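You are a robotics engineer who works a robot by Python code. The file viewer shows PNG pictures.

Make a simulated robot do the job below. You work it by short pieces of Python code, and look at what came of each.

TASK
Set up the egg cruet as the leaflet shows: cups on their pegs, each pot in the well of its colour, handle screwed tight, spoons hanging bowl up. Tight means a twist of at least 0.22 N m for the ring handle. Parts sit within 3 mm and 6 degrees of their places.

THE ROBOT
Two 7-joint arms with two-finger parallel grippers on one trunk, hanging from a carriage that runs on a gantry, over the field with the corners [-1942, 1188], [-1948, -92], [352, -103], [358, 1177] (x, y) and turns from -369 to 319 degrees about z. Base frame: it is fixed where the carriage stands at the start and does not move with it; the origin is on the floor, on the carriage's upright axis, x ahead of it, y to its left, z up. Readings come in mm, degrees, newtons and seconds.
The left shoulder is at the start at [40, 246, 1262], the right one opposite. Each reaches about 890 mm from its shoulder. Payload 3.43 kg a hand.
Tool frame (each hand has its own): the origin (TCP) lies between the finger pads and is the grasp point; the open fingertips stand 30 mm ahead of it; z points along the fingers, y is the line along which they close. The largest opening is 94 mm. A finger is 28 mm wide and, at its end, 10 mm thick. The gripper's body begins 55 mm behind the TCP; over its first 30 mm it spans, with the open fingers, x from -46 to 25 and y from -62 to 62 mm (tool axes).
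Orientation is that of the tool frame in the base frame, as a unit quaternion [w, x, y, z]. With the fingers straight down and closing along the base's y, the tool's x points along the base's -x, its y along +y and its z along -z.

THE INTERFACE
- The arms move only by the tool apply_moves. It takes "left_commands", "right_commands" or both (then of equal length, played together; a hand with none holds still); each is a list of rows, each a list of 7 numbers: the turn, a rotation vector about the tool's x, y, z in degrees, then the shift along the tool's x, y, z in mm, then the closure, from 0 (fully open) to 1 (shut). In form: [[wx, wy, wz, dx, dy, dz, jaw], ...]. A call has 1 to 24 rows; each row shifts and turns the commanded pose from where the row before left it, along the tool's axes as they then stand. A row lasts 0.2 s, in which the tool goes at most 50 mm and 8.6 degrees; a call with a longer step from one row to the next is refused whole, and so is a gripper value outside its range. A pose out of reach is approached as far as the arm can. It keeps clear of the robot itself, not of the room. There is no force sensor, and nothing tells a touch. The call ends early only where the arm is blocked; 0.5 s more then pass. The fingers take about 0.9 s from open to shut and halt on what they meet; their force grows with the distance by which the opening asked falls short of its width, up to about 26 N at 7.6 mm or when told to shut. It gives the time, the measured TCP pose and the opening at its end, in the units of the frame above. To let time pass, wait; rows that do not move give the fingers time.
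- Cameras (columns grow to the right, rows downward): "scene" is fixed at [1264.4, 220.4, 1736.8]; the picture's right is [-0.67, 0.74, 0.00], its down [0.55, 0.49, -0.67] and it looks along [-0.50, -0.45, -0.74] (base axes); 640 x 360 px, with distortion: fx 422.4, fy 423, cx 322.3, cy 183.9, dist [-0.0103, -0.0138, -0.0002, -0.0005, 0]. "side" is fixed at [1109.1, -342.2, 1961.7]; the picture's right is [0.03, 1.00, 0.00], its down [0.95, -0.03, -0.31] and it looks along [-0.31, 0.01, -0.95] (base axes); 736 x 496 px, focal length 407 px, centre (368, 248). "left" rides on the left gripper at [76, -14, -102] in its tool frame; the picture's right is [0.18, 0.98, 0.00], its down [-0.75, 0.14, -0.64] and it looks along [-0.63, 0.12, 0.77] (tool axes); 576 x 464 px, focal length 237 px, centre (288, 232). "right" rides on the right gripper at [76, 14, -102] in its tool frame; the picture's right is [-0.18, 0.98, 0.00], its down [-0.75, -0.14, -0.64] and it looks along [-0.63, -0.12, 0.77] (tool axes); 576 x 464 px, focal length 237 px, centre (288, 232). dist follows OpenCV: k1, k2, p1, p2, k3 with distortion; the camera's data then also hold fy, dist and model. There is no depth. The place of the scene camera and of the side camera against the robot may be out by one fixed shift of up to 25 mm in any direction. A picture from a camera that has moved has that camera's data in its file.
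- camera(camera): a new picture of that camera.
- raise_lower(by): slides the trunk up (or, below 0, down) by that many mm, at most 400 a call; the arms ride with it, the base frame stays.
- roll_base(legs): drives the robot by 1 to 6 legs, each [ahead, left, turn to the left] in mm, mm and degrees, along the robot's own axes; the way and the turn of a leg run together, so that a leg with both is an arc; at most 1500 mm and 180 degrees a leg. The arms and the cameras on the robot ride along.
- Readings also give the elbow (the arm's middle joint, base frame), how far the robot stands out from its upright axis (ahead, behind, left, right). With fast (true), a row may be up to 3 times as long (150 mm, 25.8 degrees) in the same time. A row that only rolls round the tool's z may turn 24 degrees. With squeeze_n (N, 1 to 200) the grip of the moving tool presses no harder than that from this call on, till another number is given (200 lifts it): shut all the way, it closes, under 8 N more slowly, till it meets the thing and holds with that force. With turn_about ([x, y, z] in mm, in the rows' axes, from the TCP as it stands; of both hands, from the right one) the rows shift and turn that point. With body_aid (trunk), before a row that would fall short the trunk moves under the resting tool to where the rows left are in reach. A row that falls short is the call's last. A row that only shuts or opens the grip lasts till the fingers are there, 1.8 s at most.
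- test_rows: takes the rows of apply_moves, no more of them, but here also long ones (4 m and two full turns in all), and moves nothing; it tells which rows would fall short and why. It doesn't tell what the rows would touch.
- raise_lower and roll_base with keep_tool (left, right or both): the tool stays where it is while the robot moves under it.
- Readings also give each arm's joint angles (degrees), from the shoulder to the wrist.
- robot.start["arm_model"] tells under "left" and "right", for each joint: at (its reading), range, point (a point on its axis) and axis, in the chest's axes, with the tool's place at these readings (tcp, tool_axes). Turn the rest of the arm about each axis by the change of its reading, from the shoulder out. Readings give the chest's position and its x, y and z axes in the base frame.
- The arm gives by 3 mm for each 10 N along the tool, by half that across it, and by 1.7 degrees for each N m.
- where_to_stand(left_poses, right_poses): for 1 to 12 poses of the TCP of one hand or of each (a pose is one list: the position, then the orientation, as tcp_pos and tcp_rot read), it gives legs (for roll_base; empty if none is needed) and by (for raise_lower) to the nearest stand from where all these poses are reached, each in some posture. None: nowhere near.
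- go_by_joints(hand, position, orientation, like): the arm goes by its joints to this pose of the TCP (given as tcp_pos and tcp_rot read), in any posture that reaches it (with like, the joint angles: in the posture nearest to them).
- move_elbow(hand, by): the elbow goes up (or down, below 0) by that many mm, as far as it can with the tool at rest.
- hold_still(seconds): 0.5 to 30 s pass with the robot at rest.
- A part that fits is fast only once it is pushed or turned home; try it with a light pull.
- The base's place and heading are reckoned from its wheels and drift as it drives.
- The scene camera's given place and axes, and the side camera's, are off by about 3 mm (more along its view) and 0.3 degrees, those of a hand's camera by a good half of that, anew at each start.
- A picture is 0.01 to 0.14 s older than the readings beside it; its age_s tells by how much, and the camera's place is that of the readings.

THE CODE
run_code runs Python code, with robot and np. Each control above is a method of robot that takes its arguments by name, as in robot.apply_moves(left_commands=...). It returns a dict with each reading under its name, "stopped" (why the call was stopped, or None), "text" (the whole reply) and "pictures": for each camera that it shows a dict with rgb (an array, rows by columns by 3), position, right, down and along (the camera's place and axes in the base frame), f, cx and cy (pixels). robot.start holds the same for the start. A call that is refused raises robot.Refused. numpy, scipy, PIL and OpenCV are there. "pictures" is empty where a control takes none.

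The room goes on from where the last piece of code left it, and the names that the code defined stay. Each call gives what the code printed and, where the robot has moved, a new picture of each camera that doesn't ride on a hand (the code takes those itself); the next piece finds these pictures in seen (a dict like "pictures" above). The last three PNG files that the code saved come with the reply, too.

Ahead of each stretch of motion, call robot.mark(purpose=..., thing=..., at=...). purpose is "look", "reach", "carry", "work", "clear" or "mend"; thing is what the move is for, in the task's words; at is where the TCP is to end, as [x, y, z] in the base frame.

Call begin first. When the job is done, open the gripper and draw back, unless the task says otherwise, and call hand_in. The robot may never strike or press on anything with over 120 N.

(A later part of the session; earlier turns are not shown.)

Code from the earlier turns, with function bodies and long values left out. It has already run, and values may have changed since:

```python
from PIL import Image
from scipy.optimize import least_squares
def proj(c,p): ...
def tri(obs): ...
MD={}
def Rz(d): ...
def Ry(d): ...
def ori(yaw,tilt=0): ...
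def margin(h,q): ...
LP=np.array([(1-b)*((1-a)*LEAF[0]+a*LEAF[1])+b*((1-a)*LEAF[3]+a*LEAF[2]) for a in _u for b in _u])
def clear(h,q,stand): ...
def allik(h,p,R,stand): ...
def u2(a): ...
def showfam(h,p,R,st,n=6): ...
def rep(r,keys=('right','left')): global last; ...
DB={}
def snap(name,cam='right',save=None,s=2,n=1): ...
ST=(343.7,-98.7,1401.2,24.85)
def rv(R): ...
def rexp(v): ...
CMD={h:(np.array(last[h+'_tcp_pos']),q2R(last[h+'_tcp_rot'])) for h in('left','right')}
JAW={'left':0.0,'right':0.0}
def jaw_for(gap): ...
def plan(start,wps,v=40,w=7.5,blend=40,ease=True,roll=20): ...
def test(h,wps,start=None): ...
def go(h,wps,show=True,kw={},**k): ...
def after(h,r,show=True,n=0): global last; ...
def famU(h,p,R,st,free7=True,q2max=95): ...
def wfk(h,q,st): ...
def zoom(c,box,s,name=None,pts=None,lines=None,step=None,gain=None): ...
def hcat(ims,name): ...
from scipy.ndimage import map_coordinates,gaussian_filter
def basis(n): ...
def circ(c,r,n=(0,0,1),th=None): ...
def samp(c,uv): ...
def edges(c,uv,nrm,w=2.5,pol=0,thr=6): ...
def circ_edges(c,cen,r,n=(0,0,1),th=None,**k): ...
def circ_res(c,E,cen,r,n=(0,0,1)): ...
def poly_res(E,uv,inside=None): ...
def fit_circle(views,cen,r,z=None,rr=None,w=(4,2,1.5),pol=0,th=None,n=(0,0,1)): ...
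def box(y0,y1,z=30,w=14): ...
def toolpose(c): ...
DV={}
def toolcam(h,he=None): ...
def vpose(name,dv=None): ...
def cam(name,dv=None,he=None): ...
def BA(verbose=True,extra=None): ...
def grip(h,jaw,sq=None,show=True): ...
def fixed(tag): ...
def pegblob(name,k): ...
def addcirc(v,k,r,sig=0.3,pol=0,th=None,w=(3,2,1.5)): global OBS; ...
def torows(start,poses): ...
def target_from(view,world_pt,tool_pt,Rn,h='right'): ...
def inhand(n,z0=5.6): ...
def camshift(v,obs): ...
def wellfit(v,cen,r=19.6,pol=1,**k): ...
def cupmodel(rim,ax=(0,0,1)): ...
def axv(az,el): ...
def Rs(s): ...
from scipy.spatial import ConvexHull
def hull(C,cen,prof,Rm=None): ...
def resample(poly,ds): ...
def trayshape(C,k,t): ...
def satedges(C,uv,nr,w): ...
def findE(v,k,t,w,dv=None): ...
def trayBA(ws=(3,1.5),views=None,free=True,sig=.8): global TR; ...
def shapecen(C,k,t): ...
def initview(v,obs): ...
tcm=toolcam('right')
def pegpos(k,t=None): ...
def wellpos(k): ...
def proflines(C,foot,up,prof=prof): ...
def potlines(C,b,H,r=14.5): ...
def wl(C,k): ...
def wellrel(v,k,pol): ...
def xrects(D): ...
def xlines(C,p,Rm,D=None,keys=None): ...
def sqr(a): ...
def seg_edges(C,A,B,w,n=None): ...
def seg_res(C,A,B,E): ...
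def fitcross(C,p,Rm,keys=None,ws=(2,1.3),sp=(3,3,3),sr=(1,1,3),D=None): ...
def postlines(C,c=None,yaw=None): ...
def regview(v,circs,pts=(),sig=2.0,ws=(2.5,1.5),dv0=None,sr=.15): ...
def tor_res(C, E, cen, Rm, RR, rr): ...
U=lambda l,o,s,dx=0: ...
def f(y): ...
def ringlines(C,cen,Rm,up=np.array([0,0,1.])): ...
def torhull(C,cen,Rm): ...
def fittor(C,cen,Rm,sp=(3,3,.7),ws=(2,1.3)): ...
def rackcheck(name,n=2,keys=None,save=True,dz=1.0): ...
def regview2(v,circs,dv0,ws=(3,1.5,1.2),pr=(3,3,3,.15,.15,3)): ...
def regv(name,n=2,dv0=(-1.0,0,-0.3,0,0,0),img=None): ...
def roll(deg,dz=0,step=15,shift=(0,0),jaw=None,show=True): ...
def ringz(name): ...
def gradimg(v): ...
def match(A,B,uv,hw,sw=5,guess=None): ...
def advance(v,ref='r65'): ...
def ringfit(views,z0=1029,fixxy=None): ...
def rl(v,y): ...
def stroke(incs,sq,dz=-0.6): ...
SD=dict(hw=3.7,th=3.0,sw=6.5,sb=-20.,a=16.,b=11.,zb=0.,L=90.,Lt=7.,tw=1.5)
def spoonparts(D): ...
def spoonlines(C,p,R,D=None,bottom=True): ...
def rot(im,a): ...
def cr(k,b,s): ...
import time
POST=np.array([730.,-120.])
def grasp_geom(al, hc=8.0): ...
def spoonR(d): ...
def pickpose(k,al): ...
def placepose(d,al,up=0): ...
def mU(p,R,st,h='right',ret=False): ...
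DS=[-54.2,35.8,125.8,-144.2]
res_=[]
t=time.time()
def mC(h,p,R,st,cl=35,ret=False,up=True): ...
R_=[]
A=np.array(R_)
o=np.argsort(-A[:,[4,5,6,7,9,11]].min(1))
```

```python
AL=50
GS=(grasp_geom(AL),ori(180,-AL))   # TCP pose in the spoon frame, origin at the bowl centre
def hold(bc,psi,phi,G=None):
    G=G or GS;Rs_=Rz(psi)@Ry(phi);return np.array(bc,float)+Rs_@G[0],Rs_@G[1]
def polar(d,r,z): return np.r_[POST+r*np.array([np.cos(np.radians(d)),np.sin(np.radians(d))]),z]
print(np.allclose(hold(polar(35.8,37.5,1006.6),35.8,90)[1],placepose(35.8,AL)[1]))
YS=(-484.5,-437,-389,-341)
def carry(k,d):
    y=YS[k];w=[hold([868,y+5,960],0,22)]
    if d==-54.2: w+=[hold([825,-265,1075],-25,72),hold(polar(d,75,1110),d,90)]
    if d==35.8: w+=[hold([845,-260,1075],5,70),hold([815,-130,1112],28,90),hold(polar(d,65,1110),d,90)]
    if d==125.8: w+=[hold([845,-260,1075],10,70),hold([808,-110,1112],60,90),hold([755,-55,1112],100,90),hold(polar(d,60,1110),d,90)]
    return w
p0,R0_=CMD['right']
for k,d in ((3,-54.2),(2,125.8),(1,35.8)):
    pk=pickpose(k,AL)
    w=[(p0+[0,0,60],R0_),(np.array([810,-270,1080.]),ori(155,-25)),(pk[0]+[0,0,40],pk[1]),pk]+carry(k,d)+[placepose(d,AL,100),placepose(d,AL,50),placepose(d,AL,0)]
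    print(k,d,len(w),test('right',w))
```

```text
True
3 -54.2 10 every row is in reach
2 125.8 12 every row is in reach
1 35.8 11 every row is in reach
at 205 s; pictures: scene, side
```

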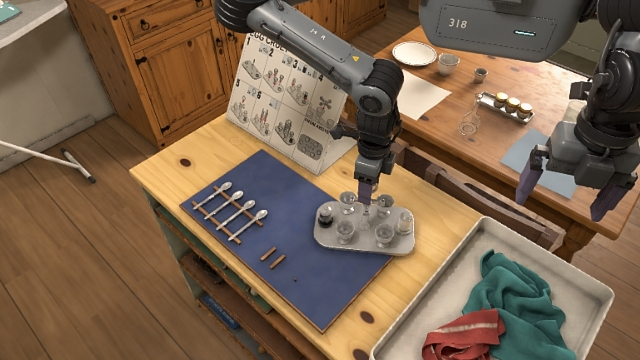

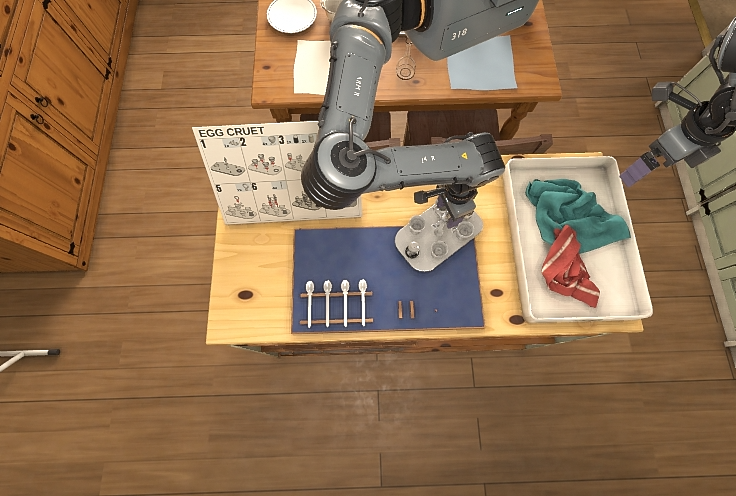

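```python
def boxpts(x0,x1,y0,y1,z0,z1,n=4):
    g=np.array(np.meshgrid(np.linspace(x0,x1,n),np.linspace(y0,y1,n+2),np.linspace(z0,z1,n))).reshape(3,-1).T;return g
def handpts(gap):
    g=gap/2
    P=[boxpts(-14,14,s*g,s*(g+10),0,30) for s in(1,-1)]+[boxpts(-14,14,s*g,s*(g+20),-55,0) for s in(1,-1)]
    P+=[boxpts(-46,25,-62,62,-85,-55),boxpts(-50,50,-65,65,-125,-85),boxpts(55,105,-15,45,-135,-85)]
    t=np.linspace(0,2*np.pi,12,endpoint=False)
    P+=[np.c_[55*np.cos(t),55*np.sin(t),np.full(12,z)] for z in(-130,-160,-190,-230)]
    return np.vstack(P)
RINGD=131.
def obst(hung=()):
    O={}
    t=np.linspace(0,2*np.pi,36,endpoint=False);u=Rz(RINGD)@[1,0,0]
    O['ring']=np.c_[np.r_[POST,1026.2]+17.9*(np.outer(np.cos(t),u)+np.outer(np.sin(t),[0,0,1])),np.full(36,3.5)]
    O['post']=np.array([[*POST,z,8] for z in np.arange(885,1006,5)])
    O['rack']=np.array([[*polar(d,r,981),5.5] for d in DS for r in np.arange(5,38,4)])
    O['cups']=np.array([[x+22*np.cos(a),y+22*np.sin(a),930,2] for x,y in [(664.7,-110.4),(720.1,-185.7),(740.3,-54.8),(795.7,-130)] for a in t[::2]])
    O['pots']=np.array([[x,y,z,15] for x,y in[(788,-198.7),(672.4,-41.7)] for z in(900,915,927)])
    O['leaf']=np.c_[LP,np.zeros(len(LP))]
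    for d in hung: O['sp%d'%d]=np.array([[*polar(d,36,z),11 if z>995 else 4] for z in np.r_[np.arange(898,990,6),1000,1006,1012]])
    return O
def pathcheck(wps,start=None,hung=(),G=None,gap=None,**k):
    st=start or (CMD['right'][0],CMD['right'][1],JAW['right']);poses=plan(st,wps,**k);O=obst(hung);out={}
    pr=[st]+poses
    for i in range(len(poses)):
      for t in (.33,.67,1):
        p=pr[i][0]+t*(pr[i+1][0]-pr[i][0]);R=pr[i][1]@rexp(t*rv(pr[i][1].T@pr[i+1][1]))
        sets={'hand':handpts(gap or 94*(1-pr[i+1][2]))@R.T+p}
        if G is not None:
            sp=np.c_[np.linspace(-17,110,27),np.zeros(27),np.full(27,-1.5)];sets['spoon']=(sp-G[0])@G[1]@R.T+p
        for sn,P in sets.items():
            for on,o in O.items():
                dd=(np.linalg.norm(P[:,None]-o[None,:,:3],axis=2)-o[None,:,3]).min()
                if dd<out.get((sn,on),(1e9,))[0]: out[(sn,on)]=(round(dd),i)
            dd=P[:,2].min()-871.7
            if dd<out.get((sn,'mat'),(1e9,))[0]: out[(sn,'mat')]=(round(dd),i)
    return len(poses),{k:v for k,v in out.items() if v[0]<45}
pk=pickpose(3,AL)
W1=[(p0+[0,0,62],R0_,jaw_for(50)),(np.array([815,-265,1075.]),ori(152,-22),jaw_for(40)),(pk[0]+[0,0,50],pk[1],jaw_for(38))]
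print(pathcheck(W1,blend=20))
for k,d,hg in ((3,-54.2,()),(2,125.8,(-54.2,)),(1,35.8,(-54.2,125.8))):
    pk_=pickpose(k,AL);st=(pk_[0]+[0,0,20],pk_[1],0.77)
    print(d,pathcheck(carry(k,d),start=st,hung=hg,G=GS,gap=22),pathcheck([placepose(d,AL,100),placepose(d,AL,0)],start=(*carry(k,d)[-1],.77),hung=hg,gap=22,blend=0))
s=allik('right',pk[0]+[0,0,50],pk[1],ST);s=s[np.argsort(s[:,2])];s=s[s[:,1]>10]
print([(int(q[0]),int(q[2]),int(margin('right',q).min()),int(clear('right',q,ST))) for q in s[::max(1,len(s)//16)]])
```

```text
(15, {('hand', 'ring'): (13, 0), ('hand', 'post'): (17, 0), ('hand', 'rack'): (29, 0)})
-54.2 (17, {('hand', 'mat'): (25, 0), ('spoon', 'rack'): (36, 16), ('spoon', 'mat'): (29, 0)}) (5, {('hand', 'ring'): (12, 3), ('hand', 'post'): (23, 4), ('hand', 'rack'): (13, 4)})
125.8 (27, {('hand', 'mat'): (25, 0), ('spoon', 'ring'): (35, 25), ('spoon', 'rack'): (22, 25), ('spoon', 'mat'): (29, 0)}) (5, {('hand', 'ring'): (11, 3), ('hand', 'post'): (23, 4), ('hand', 'rack'): (13, 4)})
35.8 (17, {('hand', 'mat'): (25, 0), ('spoon', 'rack'): (27, 16), ('spoon', 'mat'): (29, 0)}) (5, {('hand', 'ring'): (24, 3), ('hand', 'post'): (23, 4), ('hand', 'rack'): (13, 4), ('hand', 'sp-54'): (22, 4), ('hand', 'sp125'): (22, 4)})
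[(73, -146, 0, 79), (64, -135, 11, 75), (56, -126, 20, 73), (50, -120, 24, 72), (34, -101, 24, 68), (15, -81, 24, 65), (1, -64, 24, 62), (0, -62, 24, 62), (-12, -49, 24, 59), (-20, -38, 24, 56), (-26, -30, 24, 53), (-28, -28, 24, 52), (-30, -24, 24, 47), (-33, -20, 24, 34), (-35, -15, 24, 19), (-36, -12, 24, 5), (-36, -10, 24, 0), (-37, -9, 24, -8), (-37, -6, 24, -19), (-38, -3, 23, -26), (-38, -1, 23, -35), (-37, 1, 23, -38), (-37, 3, 23, -41), (-37, 4, 23, -39), (-37, 6, 23, -37), (-36, 8, 23, -38), (-35, 10, 20, -36), (-34, 12, 17, -40), (-33, 15, 14, -37), (167, 130, 2, 59), (159, 141, 5, 56)]
at 205 s; pictures: none, as the robot has not moved
```

```python
robot.mark(purpose="reach",thing="spoon",at=[float(x) for x in pk[0]])
r=go('right',W1,blend=20)
snap('s1','right','a.png',n=3)
C=cam('s1');zoom('s1',(200,0,400,220),5,'b.png',lines=sum([spoonlines(C,np.array([897.5,y,881.5]),np.eye(3),bottom=False) for y in YS],[]))
```

```text
rows 15 t=208.6 right pos [862.5, -341.7, 955.8] err [-0.72 -0.7   2.29] rot err [-0.   -0.16  0.  ] gap 38.2 q [74.9, 74.6, -147.8, 119.7, 44.1, -56.9, -89.2] el [705.5, -557.9, 1345.3] chest z 1401.1 stopped None
at 209 s; pictures: scene, side, a.png, b.png
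```

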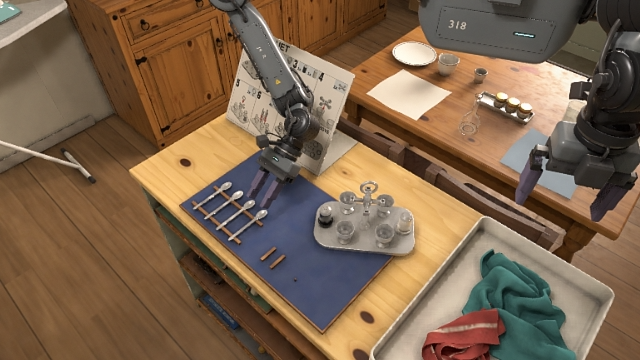

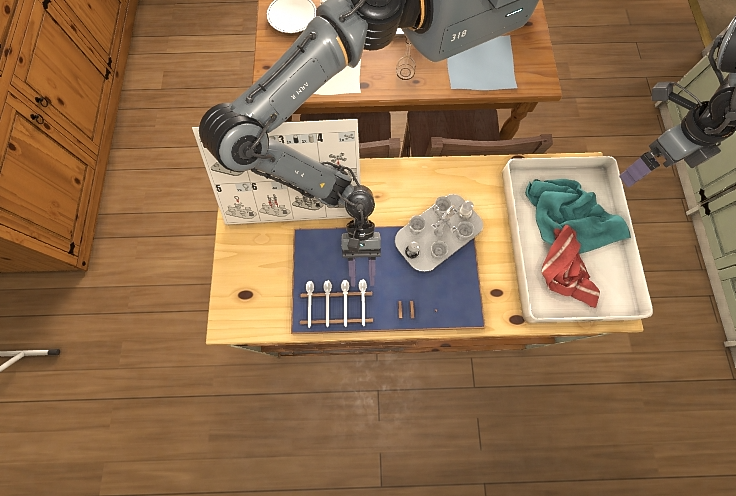

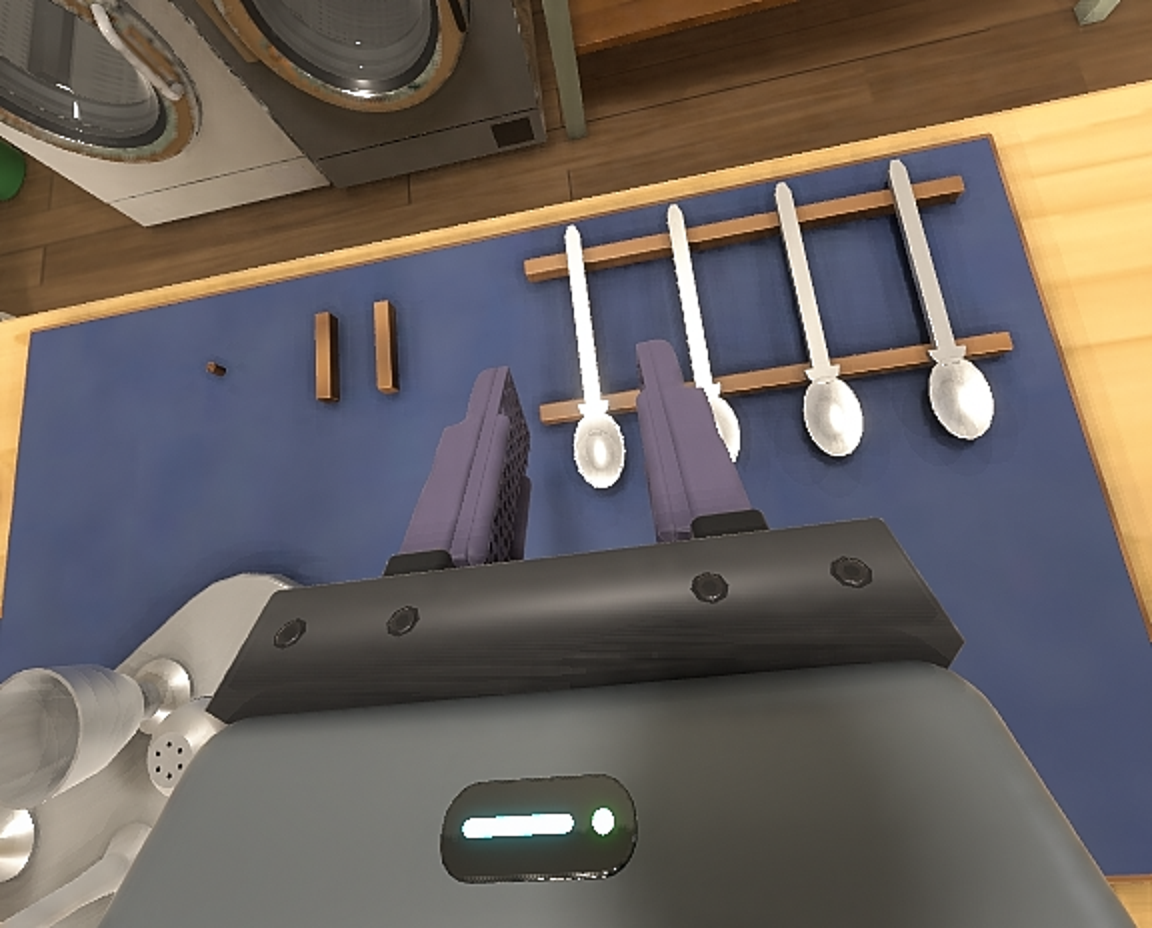

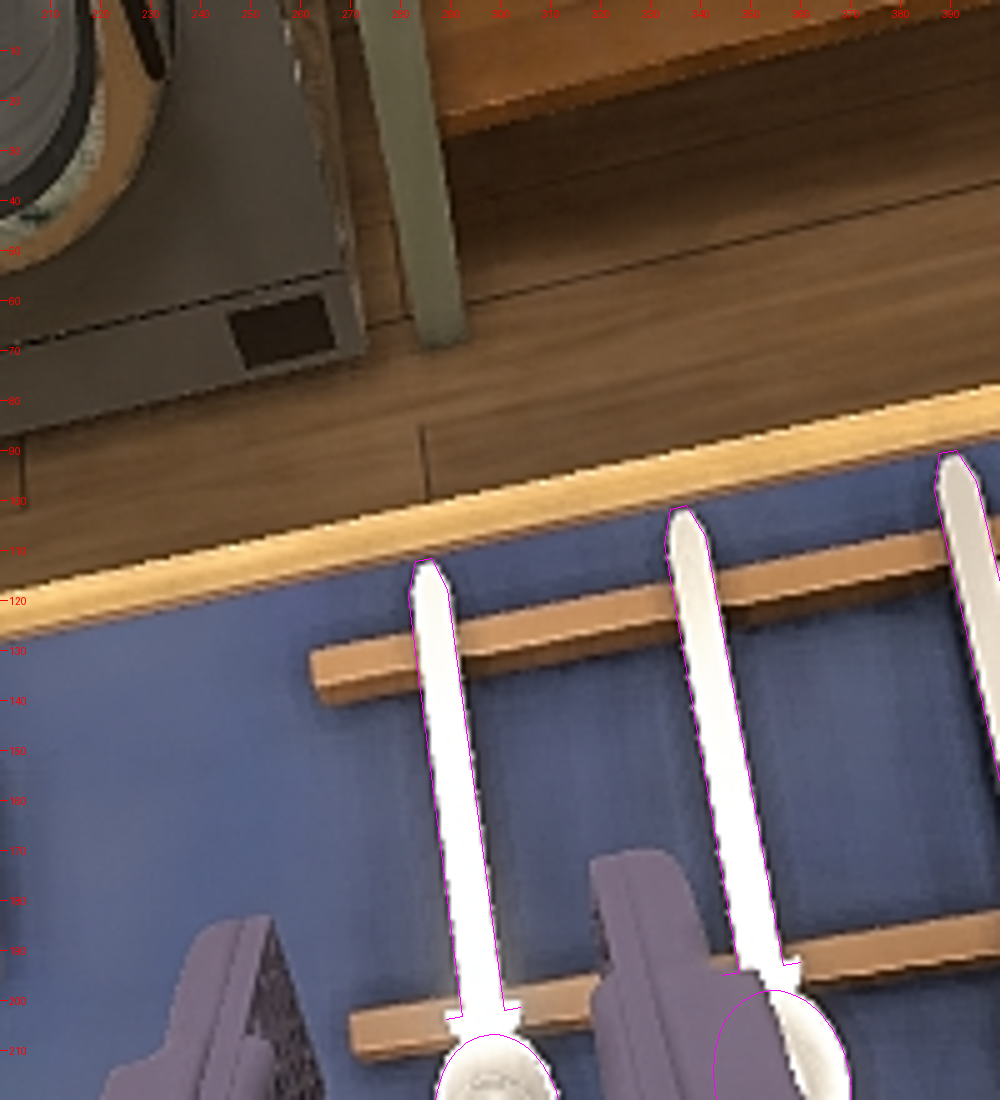

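```python
SD.update(sb=-21.,a=17.,L=89.5,Lt=7.,tw=1.5)
def sp_samples(C,p,R,D,parts=('bowl','handle','tip','sh'),srange=(8,None)):
    """3D silhouette points in spoon frame + outward 3D directions"""
    o=R.T@(C['position']-p);P=[];N=[];T=[];lab=[]
    if 'bowl' in parts:
        for t in np.radians(np.arange(45,316,10)):
            P.append([D['sb']+D['a']*np.cos(t),D['b']*np.sin(t),D['zb']]);T.append([-D['a']*np.sin(t),D['b']*np.cos(t),0]);N.append([np.cos(t),np.sin(t),0]);lab.append('b')
    for sg in (1,-1):
        # near side (camera beyond that side) shows the bottom edge as silhouette
        near=sg*o[1]>D['hw'];z=-D['th'] if (near==(o[2]>0)) else 0
        if 'handle' in parts:
            for s in np.linspace(srange[0],(srange[1] or 80),25): P.append([s,sg*D['hw'],z]);T.append([1,0,0]);N.append([0,sg,0]);lab.append('h')
        if 'tip' in parts:
            for f in (.3,.5,.7):
                P.append([D['L']-D['Lt']*(1-f),sg*(D['hw']+(D['tw']-D['hw'])*f),z*(1-.0*f)]);T.append([D['Lt'],sg*(D['tw']-D['hw']),0]);N.append([0,sg,0]);lab.append('t')
        if 'sh' in parts:
            for y in (5.0,5.5): P.append([0,sg*y,0 if o[0]<0 else -D['th']]);T.append([0,1,0]);N.append([1,0,0]);lab.append('s')
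    if 'tip' in parts:
        for y in (-.5,0,.5): P.append([D['L'],y,0]);T.append([0,1,0]);N.append([1,0,0]);lab.append('e')
    P,T,N=[np.array(x,float) for x in (P,T,N)];T/=np.linalg.norm(T,axis=1)[:,None]
    uv=proj(C,P@R.T+p);tt=proj(C,(P+.2*T)@R.T+p)-uv;nn=proj(C,(P+.2*N)@R.T+p)-uv
    n=np.c_[tt[:,1],-tt[:,0]];n/=np.linalg.norm(n,axis=1)[:,None];n*=np.sign((n*nn).sum(1))[:,None]
    return uv,n,np.array(lab)
def edge_idx(c,uv,nrm,w=2.5,pol=0,thr=6):
    ts=np.arange(-w,w+1e-6,0.1);X=uv[:,None]+ts[None,:,None]*nrm[:,None]
    g=samp(c,X+0.6*nrm[:,None])-samp(c,X-0.6*nrm[:,None])
    m=np.linalg.norm(g,axis=-1) if pol==0 else pol*g.sum(-1)/1.7
    m=gaussian_filter(m,(0,2));i=m.argmax(1);ok=(i>0)&(i<len(ts)-1)&(m.max(1)>thr)&(uv[:,0]>3)&(uv[:,0]<572)&(uv[:,1]>3)&(uv[:,1]<460)
    return uv+ts[i][:,None]*nrm,ok
def fingermask(name,uv):
    c=DB[name];C=tcm;g=c['gap']/2;m=np.zeros(len(uv),bool)
    import cv2
    for s in(1,-1):
        for b in (boxpts(-14,14,s*g,s*(g+11),-5,30.5,2),boxpts(-15,15,s*(g-2),s*(g+21),-55,9,2)):
            H=proj(C,b);H=H[ConvexHull(H).vertices].astype(np.float32)
            m|=np.array([cv2.pointPolygonTest(H,(float(u),float(v)),True)>-2 for u,v in uv])
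    return m|(uv[:,1]>258+ (440-uv[:,0])*0.12)
views=['s1','r1','r2','r5','r13','r18','r19','r21','r26','r31','r32']
keys=['hw','sb','a','b','zb','L']
x=np.r_[[SD[k] for k in keys],881.5,0.2,np.array([[897.5,y,0] for y in YS]).ravel(),np.zeros(6*len(views))]
def unpack(x):
    D=dict(SD);D.update(zip(keys,x[:6]));S_=x[8:20].reshape(4,3)
    return D,[(np.array([s[0],s[1],x[6]]),Rz(s[2])) for s in S_],x[20:].reshape(-1,6)
for w in (3,2,1.3):
    D_,PS,dvs=unpack(x);OB=[]
    for vi,v in enumerate(views):
        C=cam(v,dvs[vi])
        for k,(p,R) in enumerate(PS):
            if (p-C['position'])@C['along']<30: continue
            uv,n,lab=sp_samples(C,p,R,D_);E,ok=edge_idx(C,uv,n,w,-1,25);ok&=~fingermask(v,uv)
            if ok.sum()>8: OB.append((vi,k,E,ok))
    def f(x):
        D_,PS,dvs=unpack(x);Cs=[cam(v,d) for v,d in zip(views,dvs)];o=[]
        for vi,k,E,ok in OB:
            uv,n,lab=sp_samples(Cs[vi],*PS[k],D_);o.append((((E-uv)*n).sum(1)-x[7])[ok]/0.6)
        return np.concatenate(o+[(dvs/[.8,.8,.8,.15,.15,.15]).ravel()*1.5,[(x[7]-.2)/.2]])
    s=least_squares(f,x,loss='soft_l1',f_scale=1.,max_nfev=12);x=s.x
D_,PS,dvs=unpack(x);print({k:round(D_[k],2) for k in keys},x[6:8],x[8:20].reshape(4,3),np.median(np.abs(s.fun))*.6)
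for v,d in zip(views,dvs): print(v,d)
```

```text
{'hw': np.float64(2.59), 'sb': np.float64(-20.63), 'a': np.float64(16.72), 'b': np.float64(10.74), 'zb': np.float64(-1.04), 'L': np.float64(87.08)} [882.41   0.31] [[ 896.83 -484.57   -0.26]
 [ 897.   -436.59   -0.18]
 [ 897.2  -388.61   -0.04]
 [ 897.32 -340.87   -0.43]] 0.20727980304498925
s1 [-0.92  0.3  -0.47 -0.01  0.07  0.14]
r1 [-0.17  0.13 -0.1   0.01  0.01  0.01]
r2 [ 0.49 -0.25 -0.53 -0.01  0.01  0.02]
r5 [ 0.29 -0.09 -0.46  0.07  0.02  0.01]
r13 [ 0.39  1.1  -0.13  0.02 -0.02 -0.01]
r18 [-0.23 -0.41  0.38  0.01  0.32 -0.1 ]
r19 [ 0.38  1.54 -0.12 -0.   -0.24  0.66]
r21 [-0.3  -0.53  0.64  0.02  0.09 -0.04]
r26 [-0.09 -0.2   0.09  0.   -0.   -0.02]
r31 [-0.05  0.4   0.43 -0.03 -0.05 -0.14]
r32 [-0.   -1.14  0.31 -0.04 -0.02 -0.  ]
at 209 s; pictures: none, as the robot has not moved
```

```python
XS_=x.copy()
def ov(v,box,s,ks=range(4),D=None):
    C=cam(v,dvs[views.index(v)]);return zoom(v,box,s,lines=sum([spoonlines(C,*PS[k],D or D_) for k in ks],[]))
hcat([ov('r19',(70,0,200,70),8,[0]),ov('r13',(230,0,320,90),7,[0])],'a.png')
hcat([ov('s1',(435,70,505,225),6,[0]),zoom('s1',(435,70,475,120),14),ov('r31',(500,105,545,160),12,[3])],'b.png')
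print(x[6],D_)
```

```text
882.4128000302378 {'hw': np.float64(2.5854798483322035), 'th': 3.0, 'sw': 6.5, 'sb': np.float64(-20.6329692845816), 'a': np.float64(16.723515904703653), 'b': np.float64(10.741958022572058), 'zb': np.float64(-1.0423498056724485), 'L': np.float64(87.08201114132854), 'Lt': 7.0, 'tw': 1.5}
at 209 s; pictures: a.png, b.png
```

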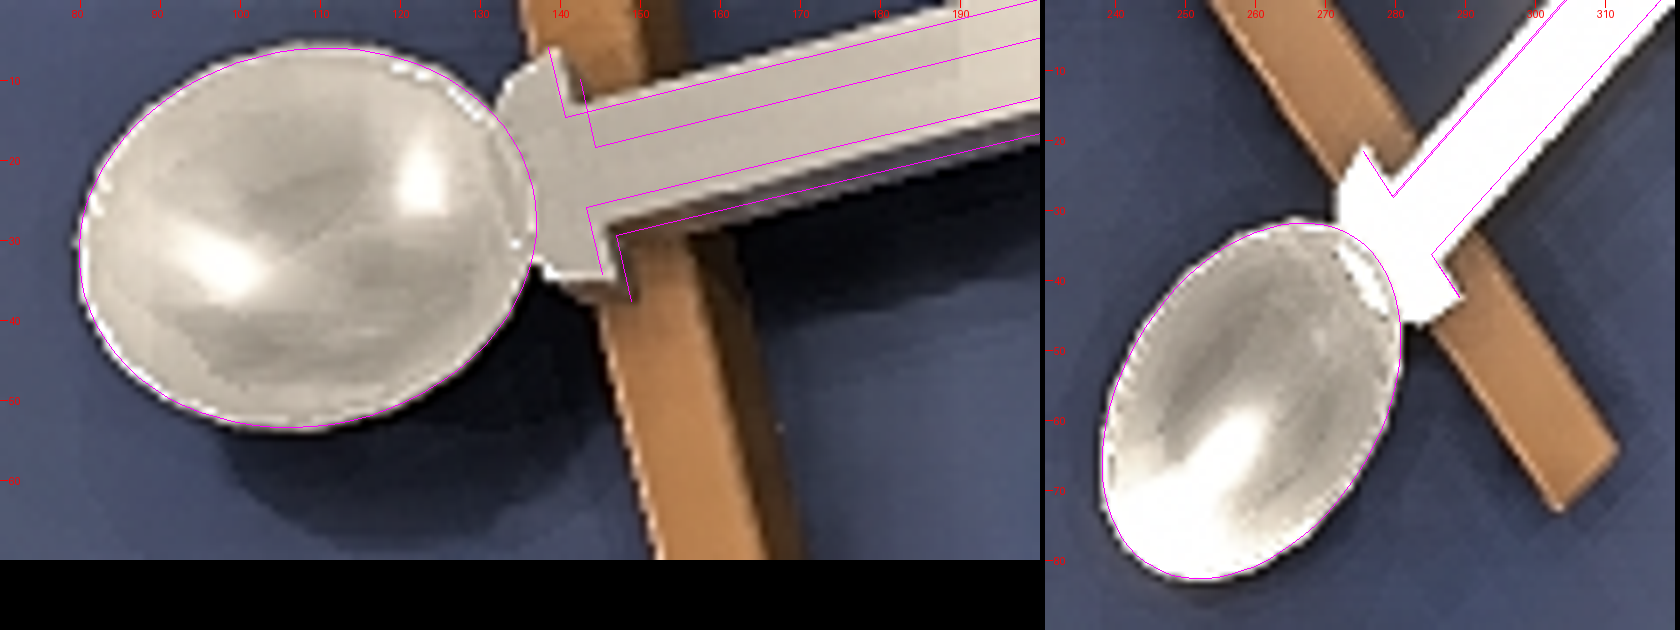

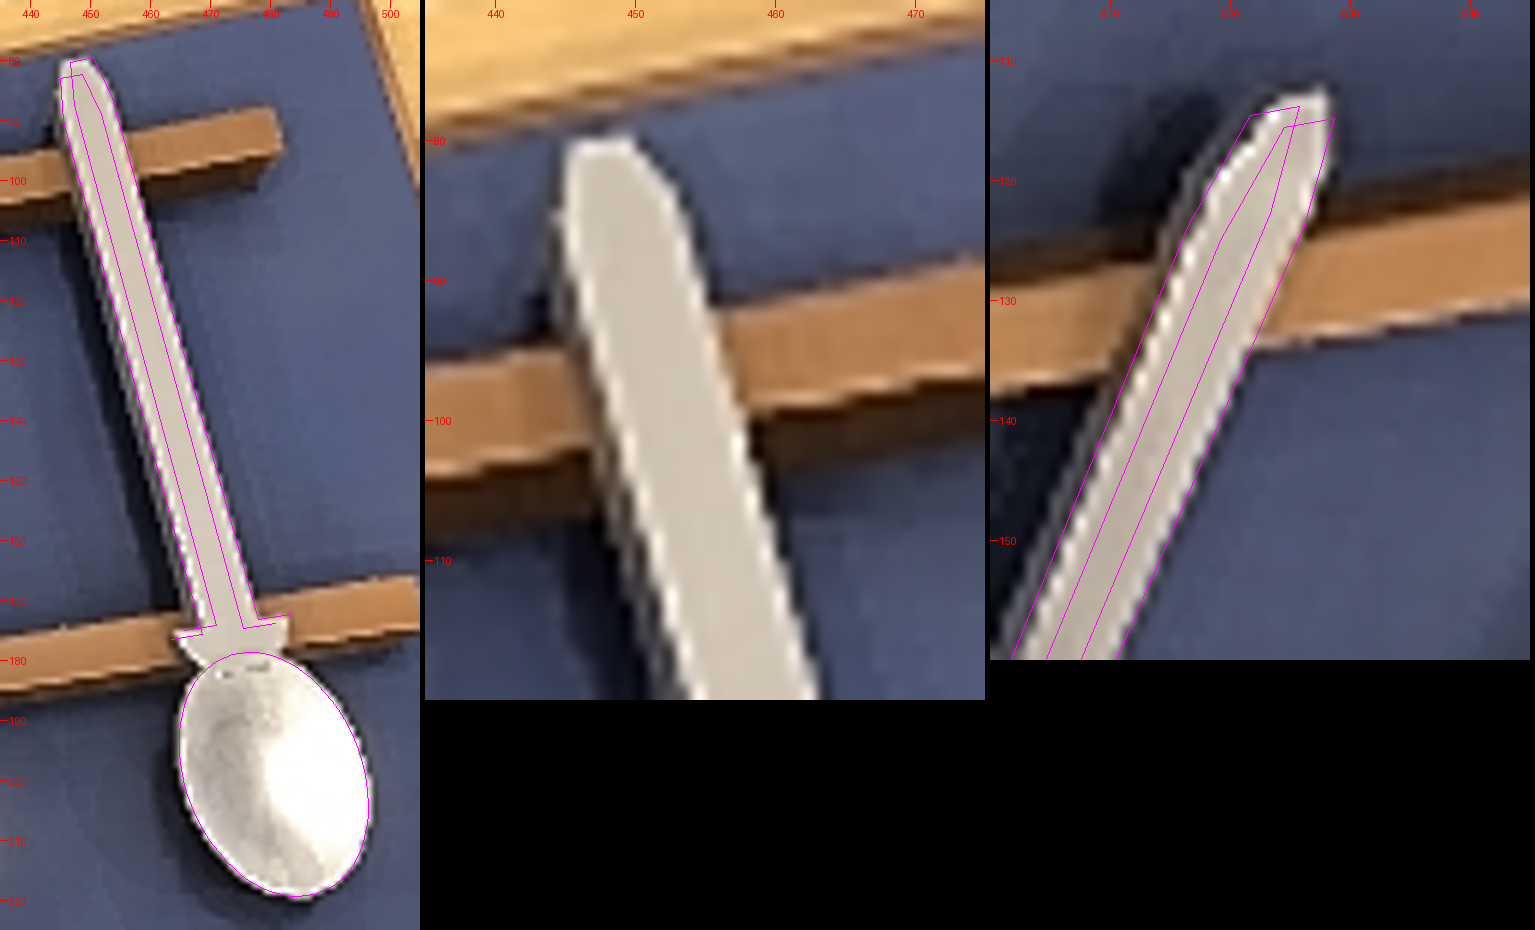

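```python
SD.update(th=0.0,hw=3.5)
x=np.r_[[SD[k] for k in keys],881.5,0.2,np.array([[897.5,y,0] for y in YS]).ravel(),np.zeros(6*len(views))]
for w in (3,2,1.3):
    D_,PS,dvs=unpack(x);OB=[]
    for vi,v in enumerate(views):
        C=cam(v,dvs[vi])
        for k,(p,R) in enumerate(PS):
            if (p-C['position'])@C['along']<30: continue
            uv,n,lab=sp_samples(C,p,R,D_);E,ok=edge_idx(C,uv,n,w,-1,25);ok&=~fingermask(v,uv)
            if ok.sum()>8: OB.append((vi,k,E,ok))
    s=least_squares(f,x,loss='soft_l1',f_scale=1.,max_nfev=15);x=s.x
D_,PS,dvs=unpack(x);print({k:round(D_[k],2) for k in keys},x[6:8],x[8:20].reshape(4,3),np.median(np.abs(s.fun))*.6)
for v,d in zip(views,dvs): print(v,d)
D2=dict(D_,th=2.4)
hcat([ov('r19',(70,0,200,70),8,[0],D2),ov('r31',(500,105,545,160),12,[3],D2)],'a.png')
# rail and mat height from the rail's end in r19 / s1
print(tri([(cam('r19',dvs[5+1]),154,77.7),(cam('r13',dvs[4]),303.3,73)]),tri([(cam('r19',dvs[6]),166.3,74.5),(cam('r13',dvs[4]),311.8,64.3)]))
hcat([zoom('r19',(140,55,185,95),14),zoom('r19',(265,30,310,70),14)],'b.png')
```

```text
{'hw': np.float64(3.34), 'sb': np.float64(-20.87), 'a': np.float64(16.79), 'b': np.float64(10.81), 'zb': np.float64(0.06), 'L': np.float64(88.06)} [881.23   0.22] [[ 897.34 -484.69   -0.22]
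 [ 897.52 -436.66   -0.19]
 [ 897.7  -388.7    -0.23]
 [ 897.86 -340.75   -0.26]] 0.12331194044977109
s1 [-0.75  0.23 -0.12  0.05  0.03  0.09]
r1 [ 0.12  0.18  0.07  0.01 -0.02 -0.  ]
r2 [ 0.86 -0.22 -0.36  0.01  0.   -0.01]
r5 [ 0.61 -0.07 -0.33  0.08  0.01 -0.01]
r13 [ 0.7   0.96 -0.04  0.02 -0.02 -0.01]
r18 [-0.31 -0.09  0.31  0.03  0.04  0.02]
r19 [-0.24 -0.   -0.03 -0.    0.02 -0.02]
r21 [-0.31 -0.2   0.24  0.02  0.02  0.04]
r26 [ 0.09 -0.35  0.09  0.02 -0.   -0.04]
r31 [-0.36  0.03  0.07  0.07  0.04 -0.04]
r32 [-0.   -0.04  0.05 -0.01  0.02  0.01]
(array([ 893.72, -510.33,  878.08]), array([0.03, 0.03])) (array([ 901.24, -510.19,  877.99]), array([0.02, 0.02]))
at 209 s; pictures: a.png, b.png
```

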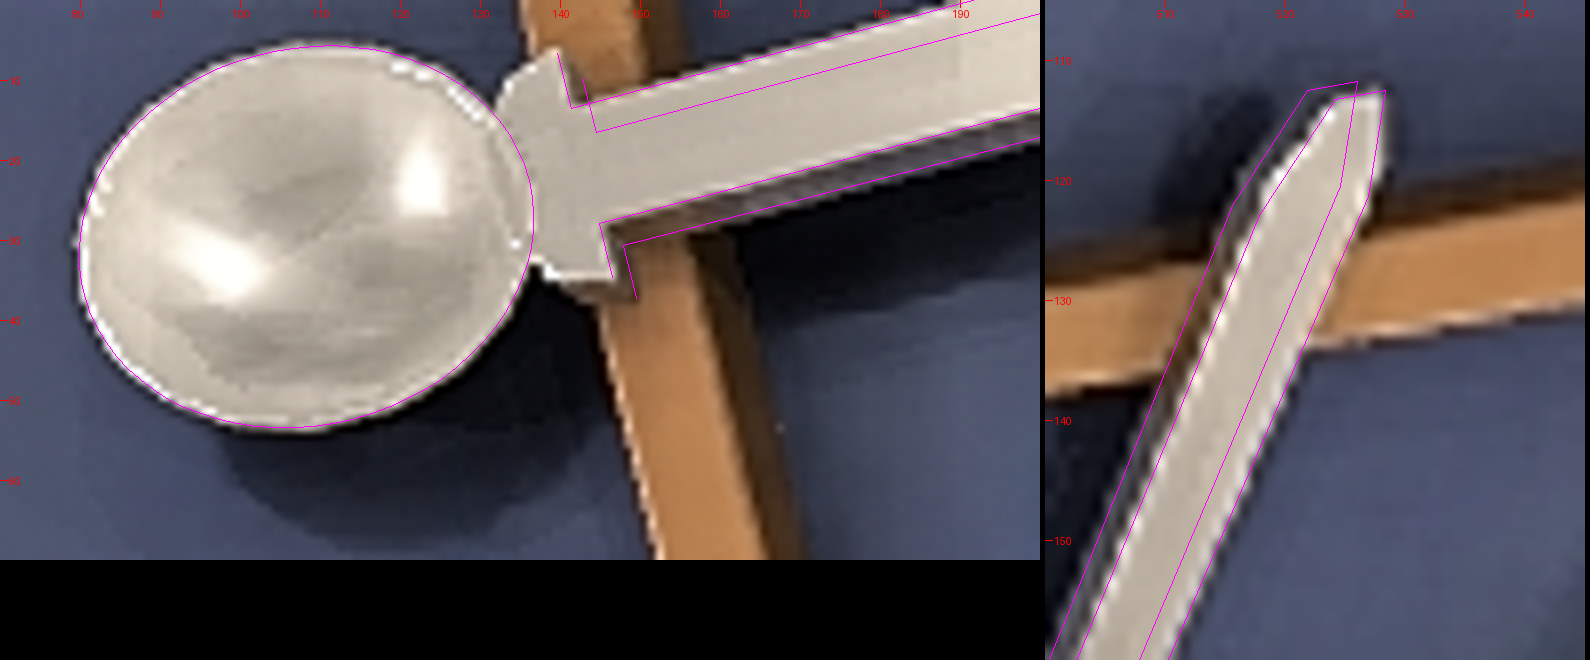

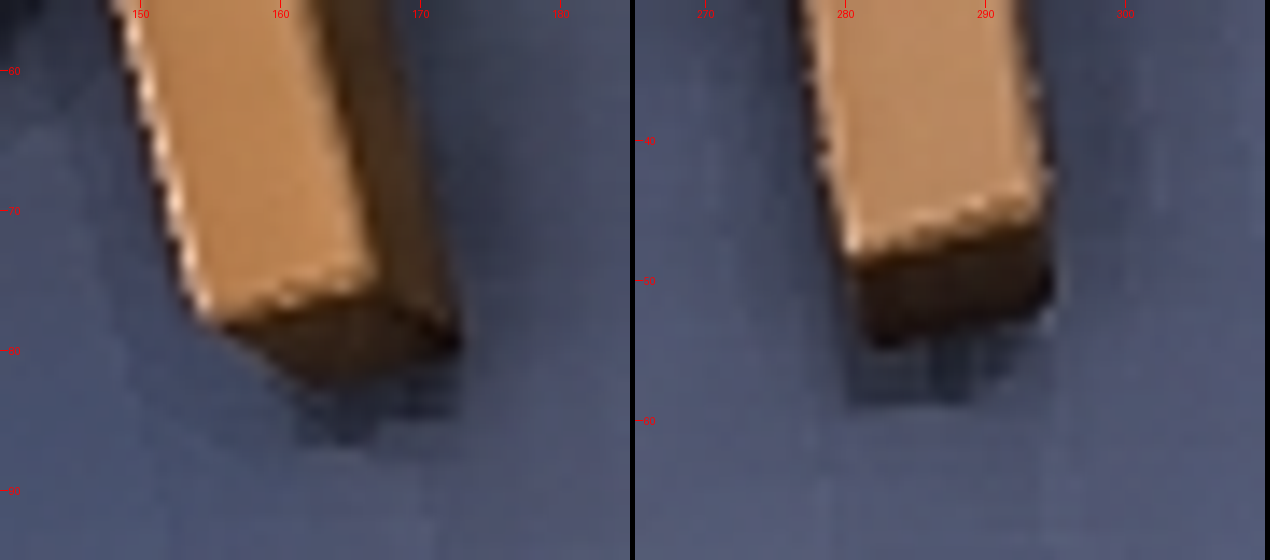

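```python
C=cam('r19',dvs[6])
for z in (870,871,872,873): print(z,proj(C,[901.24,-510.19,z]))
SD=dict(D_,th=2.6);SPW=[p for p,R in PS];SPYAW=-0.23
for v,d in zip(views,dvs):
    if v=='s1': DV[v]=d
def padlines(gap):
    L=[]
    for s in(1,-1):
        g=s*gap/2;L.append(proj(tcm,np.array([[-14,g,-30],[-14,g,30],[14,g,30],[14,g,-30]])))
        for z in (20,10,0): L.append(proj(tcm,np.array([[-14,g,z],[14,g,z]])))
    return L
print([(k,DB[k]['gap']) for k in DB if DB[k].get('cam')=='right' and DB[k]['gap']>70])
k='r1';g=DB[k]['gap']
hcat([zoom(k,(170,180,235,290),9,gain=1),zoom(k,(170,180,235,290),9,gain=1,lines=padlines(g)),zoom(k,(355,155,420,265),9,gain=1,lines=padlines(g))],'a.png')
Image.fromarray(seen['scene']['rgb']).crop((235,150,305,225)).resize((980,1050),Image.BICUBIC).save('b.png')
```

```text
870 [174.14  80.34]
871 [173.2   79.65]
872 [172.25  78.95]
873 [171.29  78.24]
Traceback (most recent call last):
  File "code119", line 12, in <module>
    print([(k,DB[k]['gap']) for k in DB if DB[k].get('cam')=='right' and DB[k]['gap']>70])
                                                                         ~~~~~^^^^^^^
KeyError: 'gap'
at 209 s; pictures: none, as the robot has not moved
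```

```python
k='r1';g=DB[k]['gap'];print(g)
hcat([zoom(k,(170,180,235,290),9,gain=1),zoom(k,(170,180,235,290),9,gain=1,lines=padlines(g)),zoom(k,(355,155,420,265),9,gain=1,lines=padlines(g))],'a.png')
Image.fromarray(seen['scene']['rgb']).crop((235,150,305,225)).resize((980,1050),Image.BICUBIC).save('b.png')
```

```text
94.2
at 209 s; pictures: a.png, b.png
```

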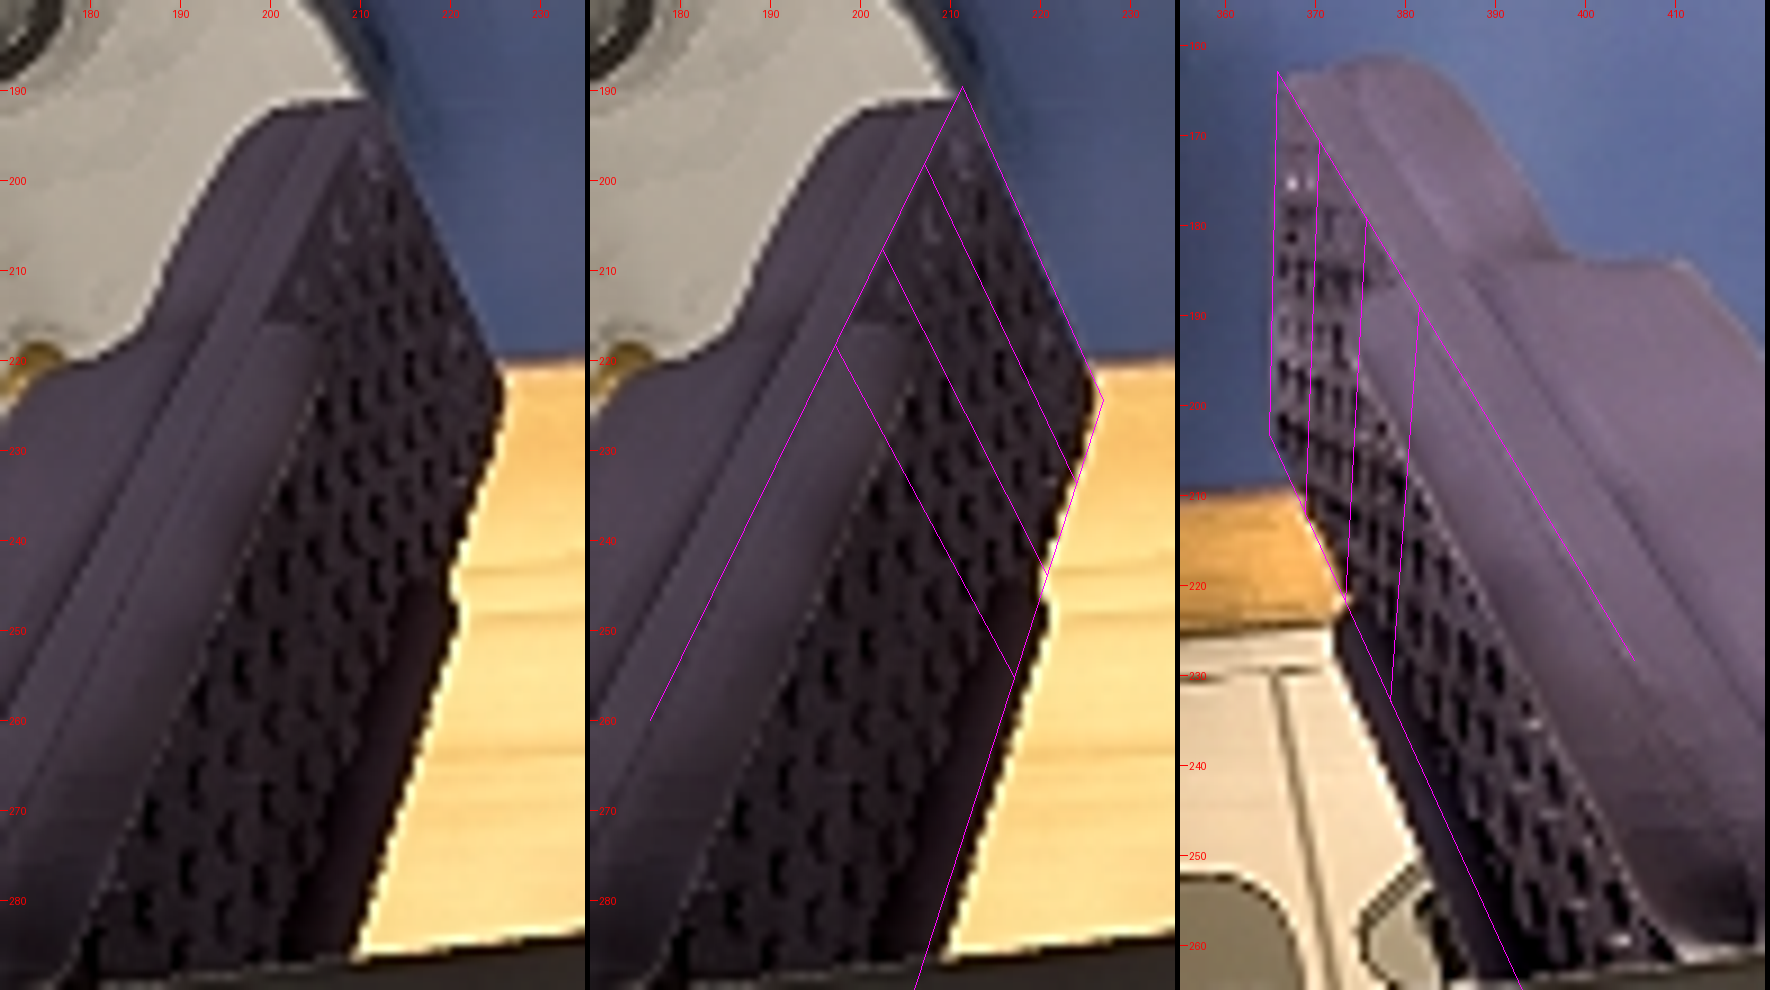

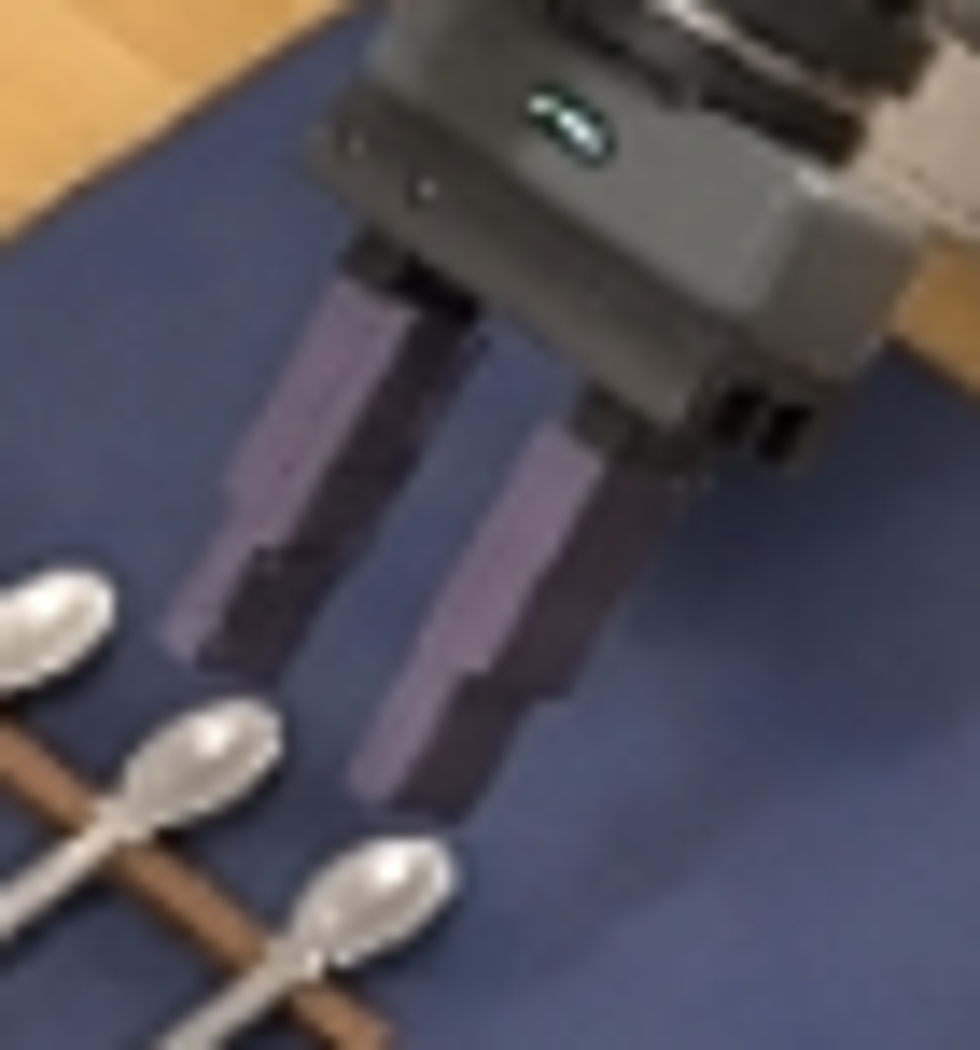

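```python
def bowlc(p,R): return p+R@np.array([SD['sb'],0,SD['zb']])
def fitspoon(C,p,R,name=None,ws=(3,2,1.3),pr=(3,3,3,3,3,3),parts=('bowl','handle','tip','sh'),pol=-1,thr=25,srange=(8,None),bias=.22,extra=None):
    # pose update about the bowl centre, in the spoon's axes
    D=dict(SD,th=0.);y=np.zeros(6);b=np.array([SD['sb'],0,0]);pr=np.array(pr,float)
    def T(y):
        Rn=R@rexp(np.radians(y[3:]));return p+R@(b+y[:3])-Rn@b,Rn
    for w in ws:
        uv,n,lab=sp_samples(C,*T(y),D,parts,srange);E,ok=edge_idx(C,uv,n,w,pol,thr)
        if name: ok&=~fingermask(name,uv)
        def f(y):
            uv,n,_=sp_samples(C,*T(y),D,parts,srange);return np.r_[(((E-uv)*n).sum(1)-bias)[ok]/.5,y/pr]
        s=least_squares(f,y,loss='soft_l1',f_scale=.7);y=s.x
    sig=np.sqrt(np.diag(np.linalg.inv(s.jac.T@s.jac)))
    return (*T(y),y,dict(n={l:int((ok&(lab==l)).sum()) for l in set(lab)},med=round(float(np.median(np.abs(s.fun[:-6])))*.5,2),sig=sig.round(2)))
HC=8.9
GS=(grasp_geom(AL,HC),ori(180,-AL))
B=bowlc(SPW[3],Rz(SPYAW));pg,Rg=hold(B,SPYAW,0)
off=DB['s1']['cp']-vpose('s1')[0];print(off,pg)
r=go('right',[(pg+off,Rg)],v=22)
snap('s2','right',n=3);C=cam('s2')
p_,R_,y,info=fitspoon(C,SPW[3],Rz(SPYAW),'s2',pr=(3,3,3,.2,.2,.3));print(y,info)
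tp,tR=vpose('s2');print('bowl centre in tool',tR.T@(bowlc(p_,R_)-tp),'want',GS[1].T@-GS[0])
zoom('s2',(210,40,390,240),5,'a.png',lines=spoonlines(C,p_,R_,bottom=False)+padlines(DB['s2']['gap']))
```

```text
[ 2.23 -0.32 -2.7 ] [ 863.79 -340.62  902.4 ]
rows 4 t=209.9 right pos [865.5, -340.8, 902.4] err [-0.52  0.14  2.7 ] rot err [ 0.05 -0.21  0.13] gap 38.2 q [59.2, 68.4, -136.5, 109.5, 45.2, -55.2, -85.8] el [716.0, -535.8, 1306.1] chest z 1400.8 stopped None
[ 1.36  0.09  0.38  0.    0.04 -0.21] {'n': {np.str_('e'): 3, np.str_('s'): 4, np.str_('b'): 28, np.str_('h'): 50, np.str_('t'): 4}, 'med': 0.19, 'sig': array([0.17, 0.09, 0.5 , 0.2 , 0.19, 0.08])}
bowl centre in tool [-7.53  0.01 24.12] want [-7.68 -0.   23.68]
at 210 s; pictures: scene, side, a.png
```

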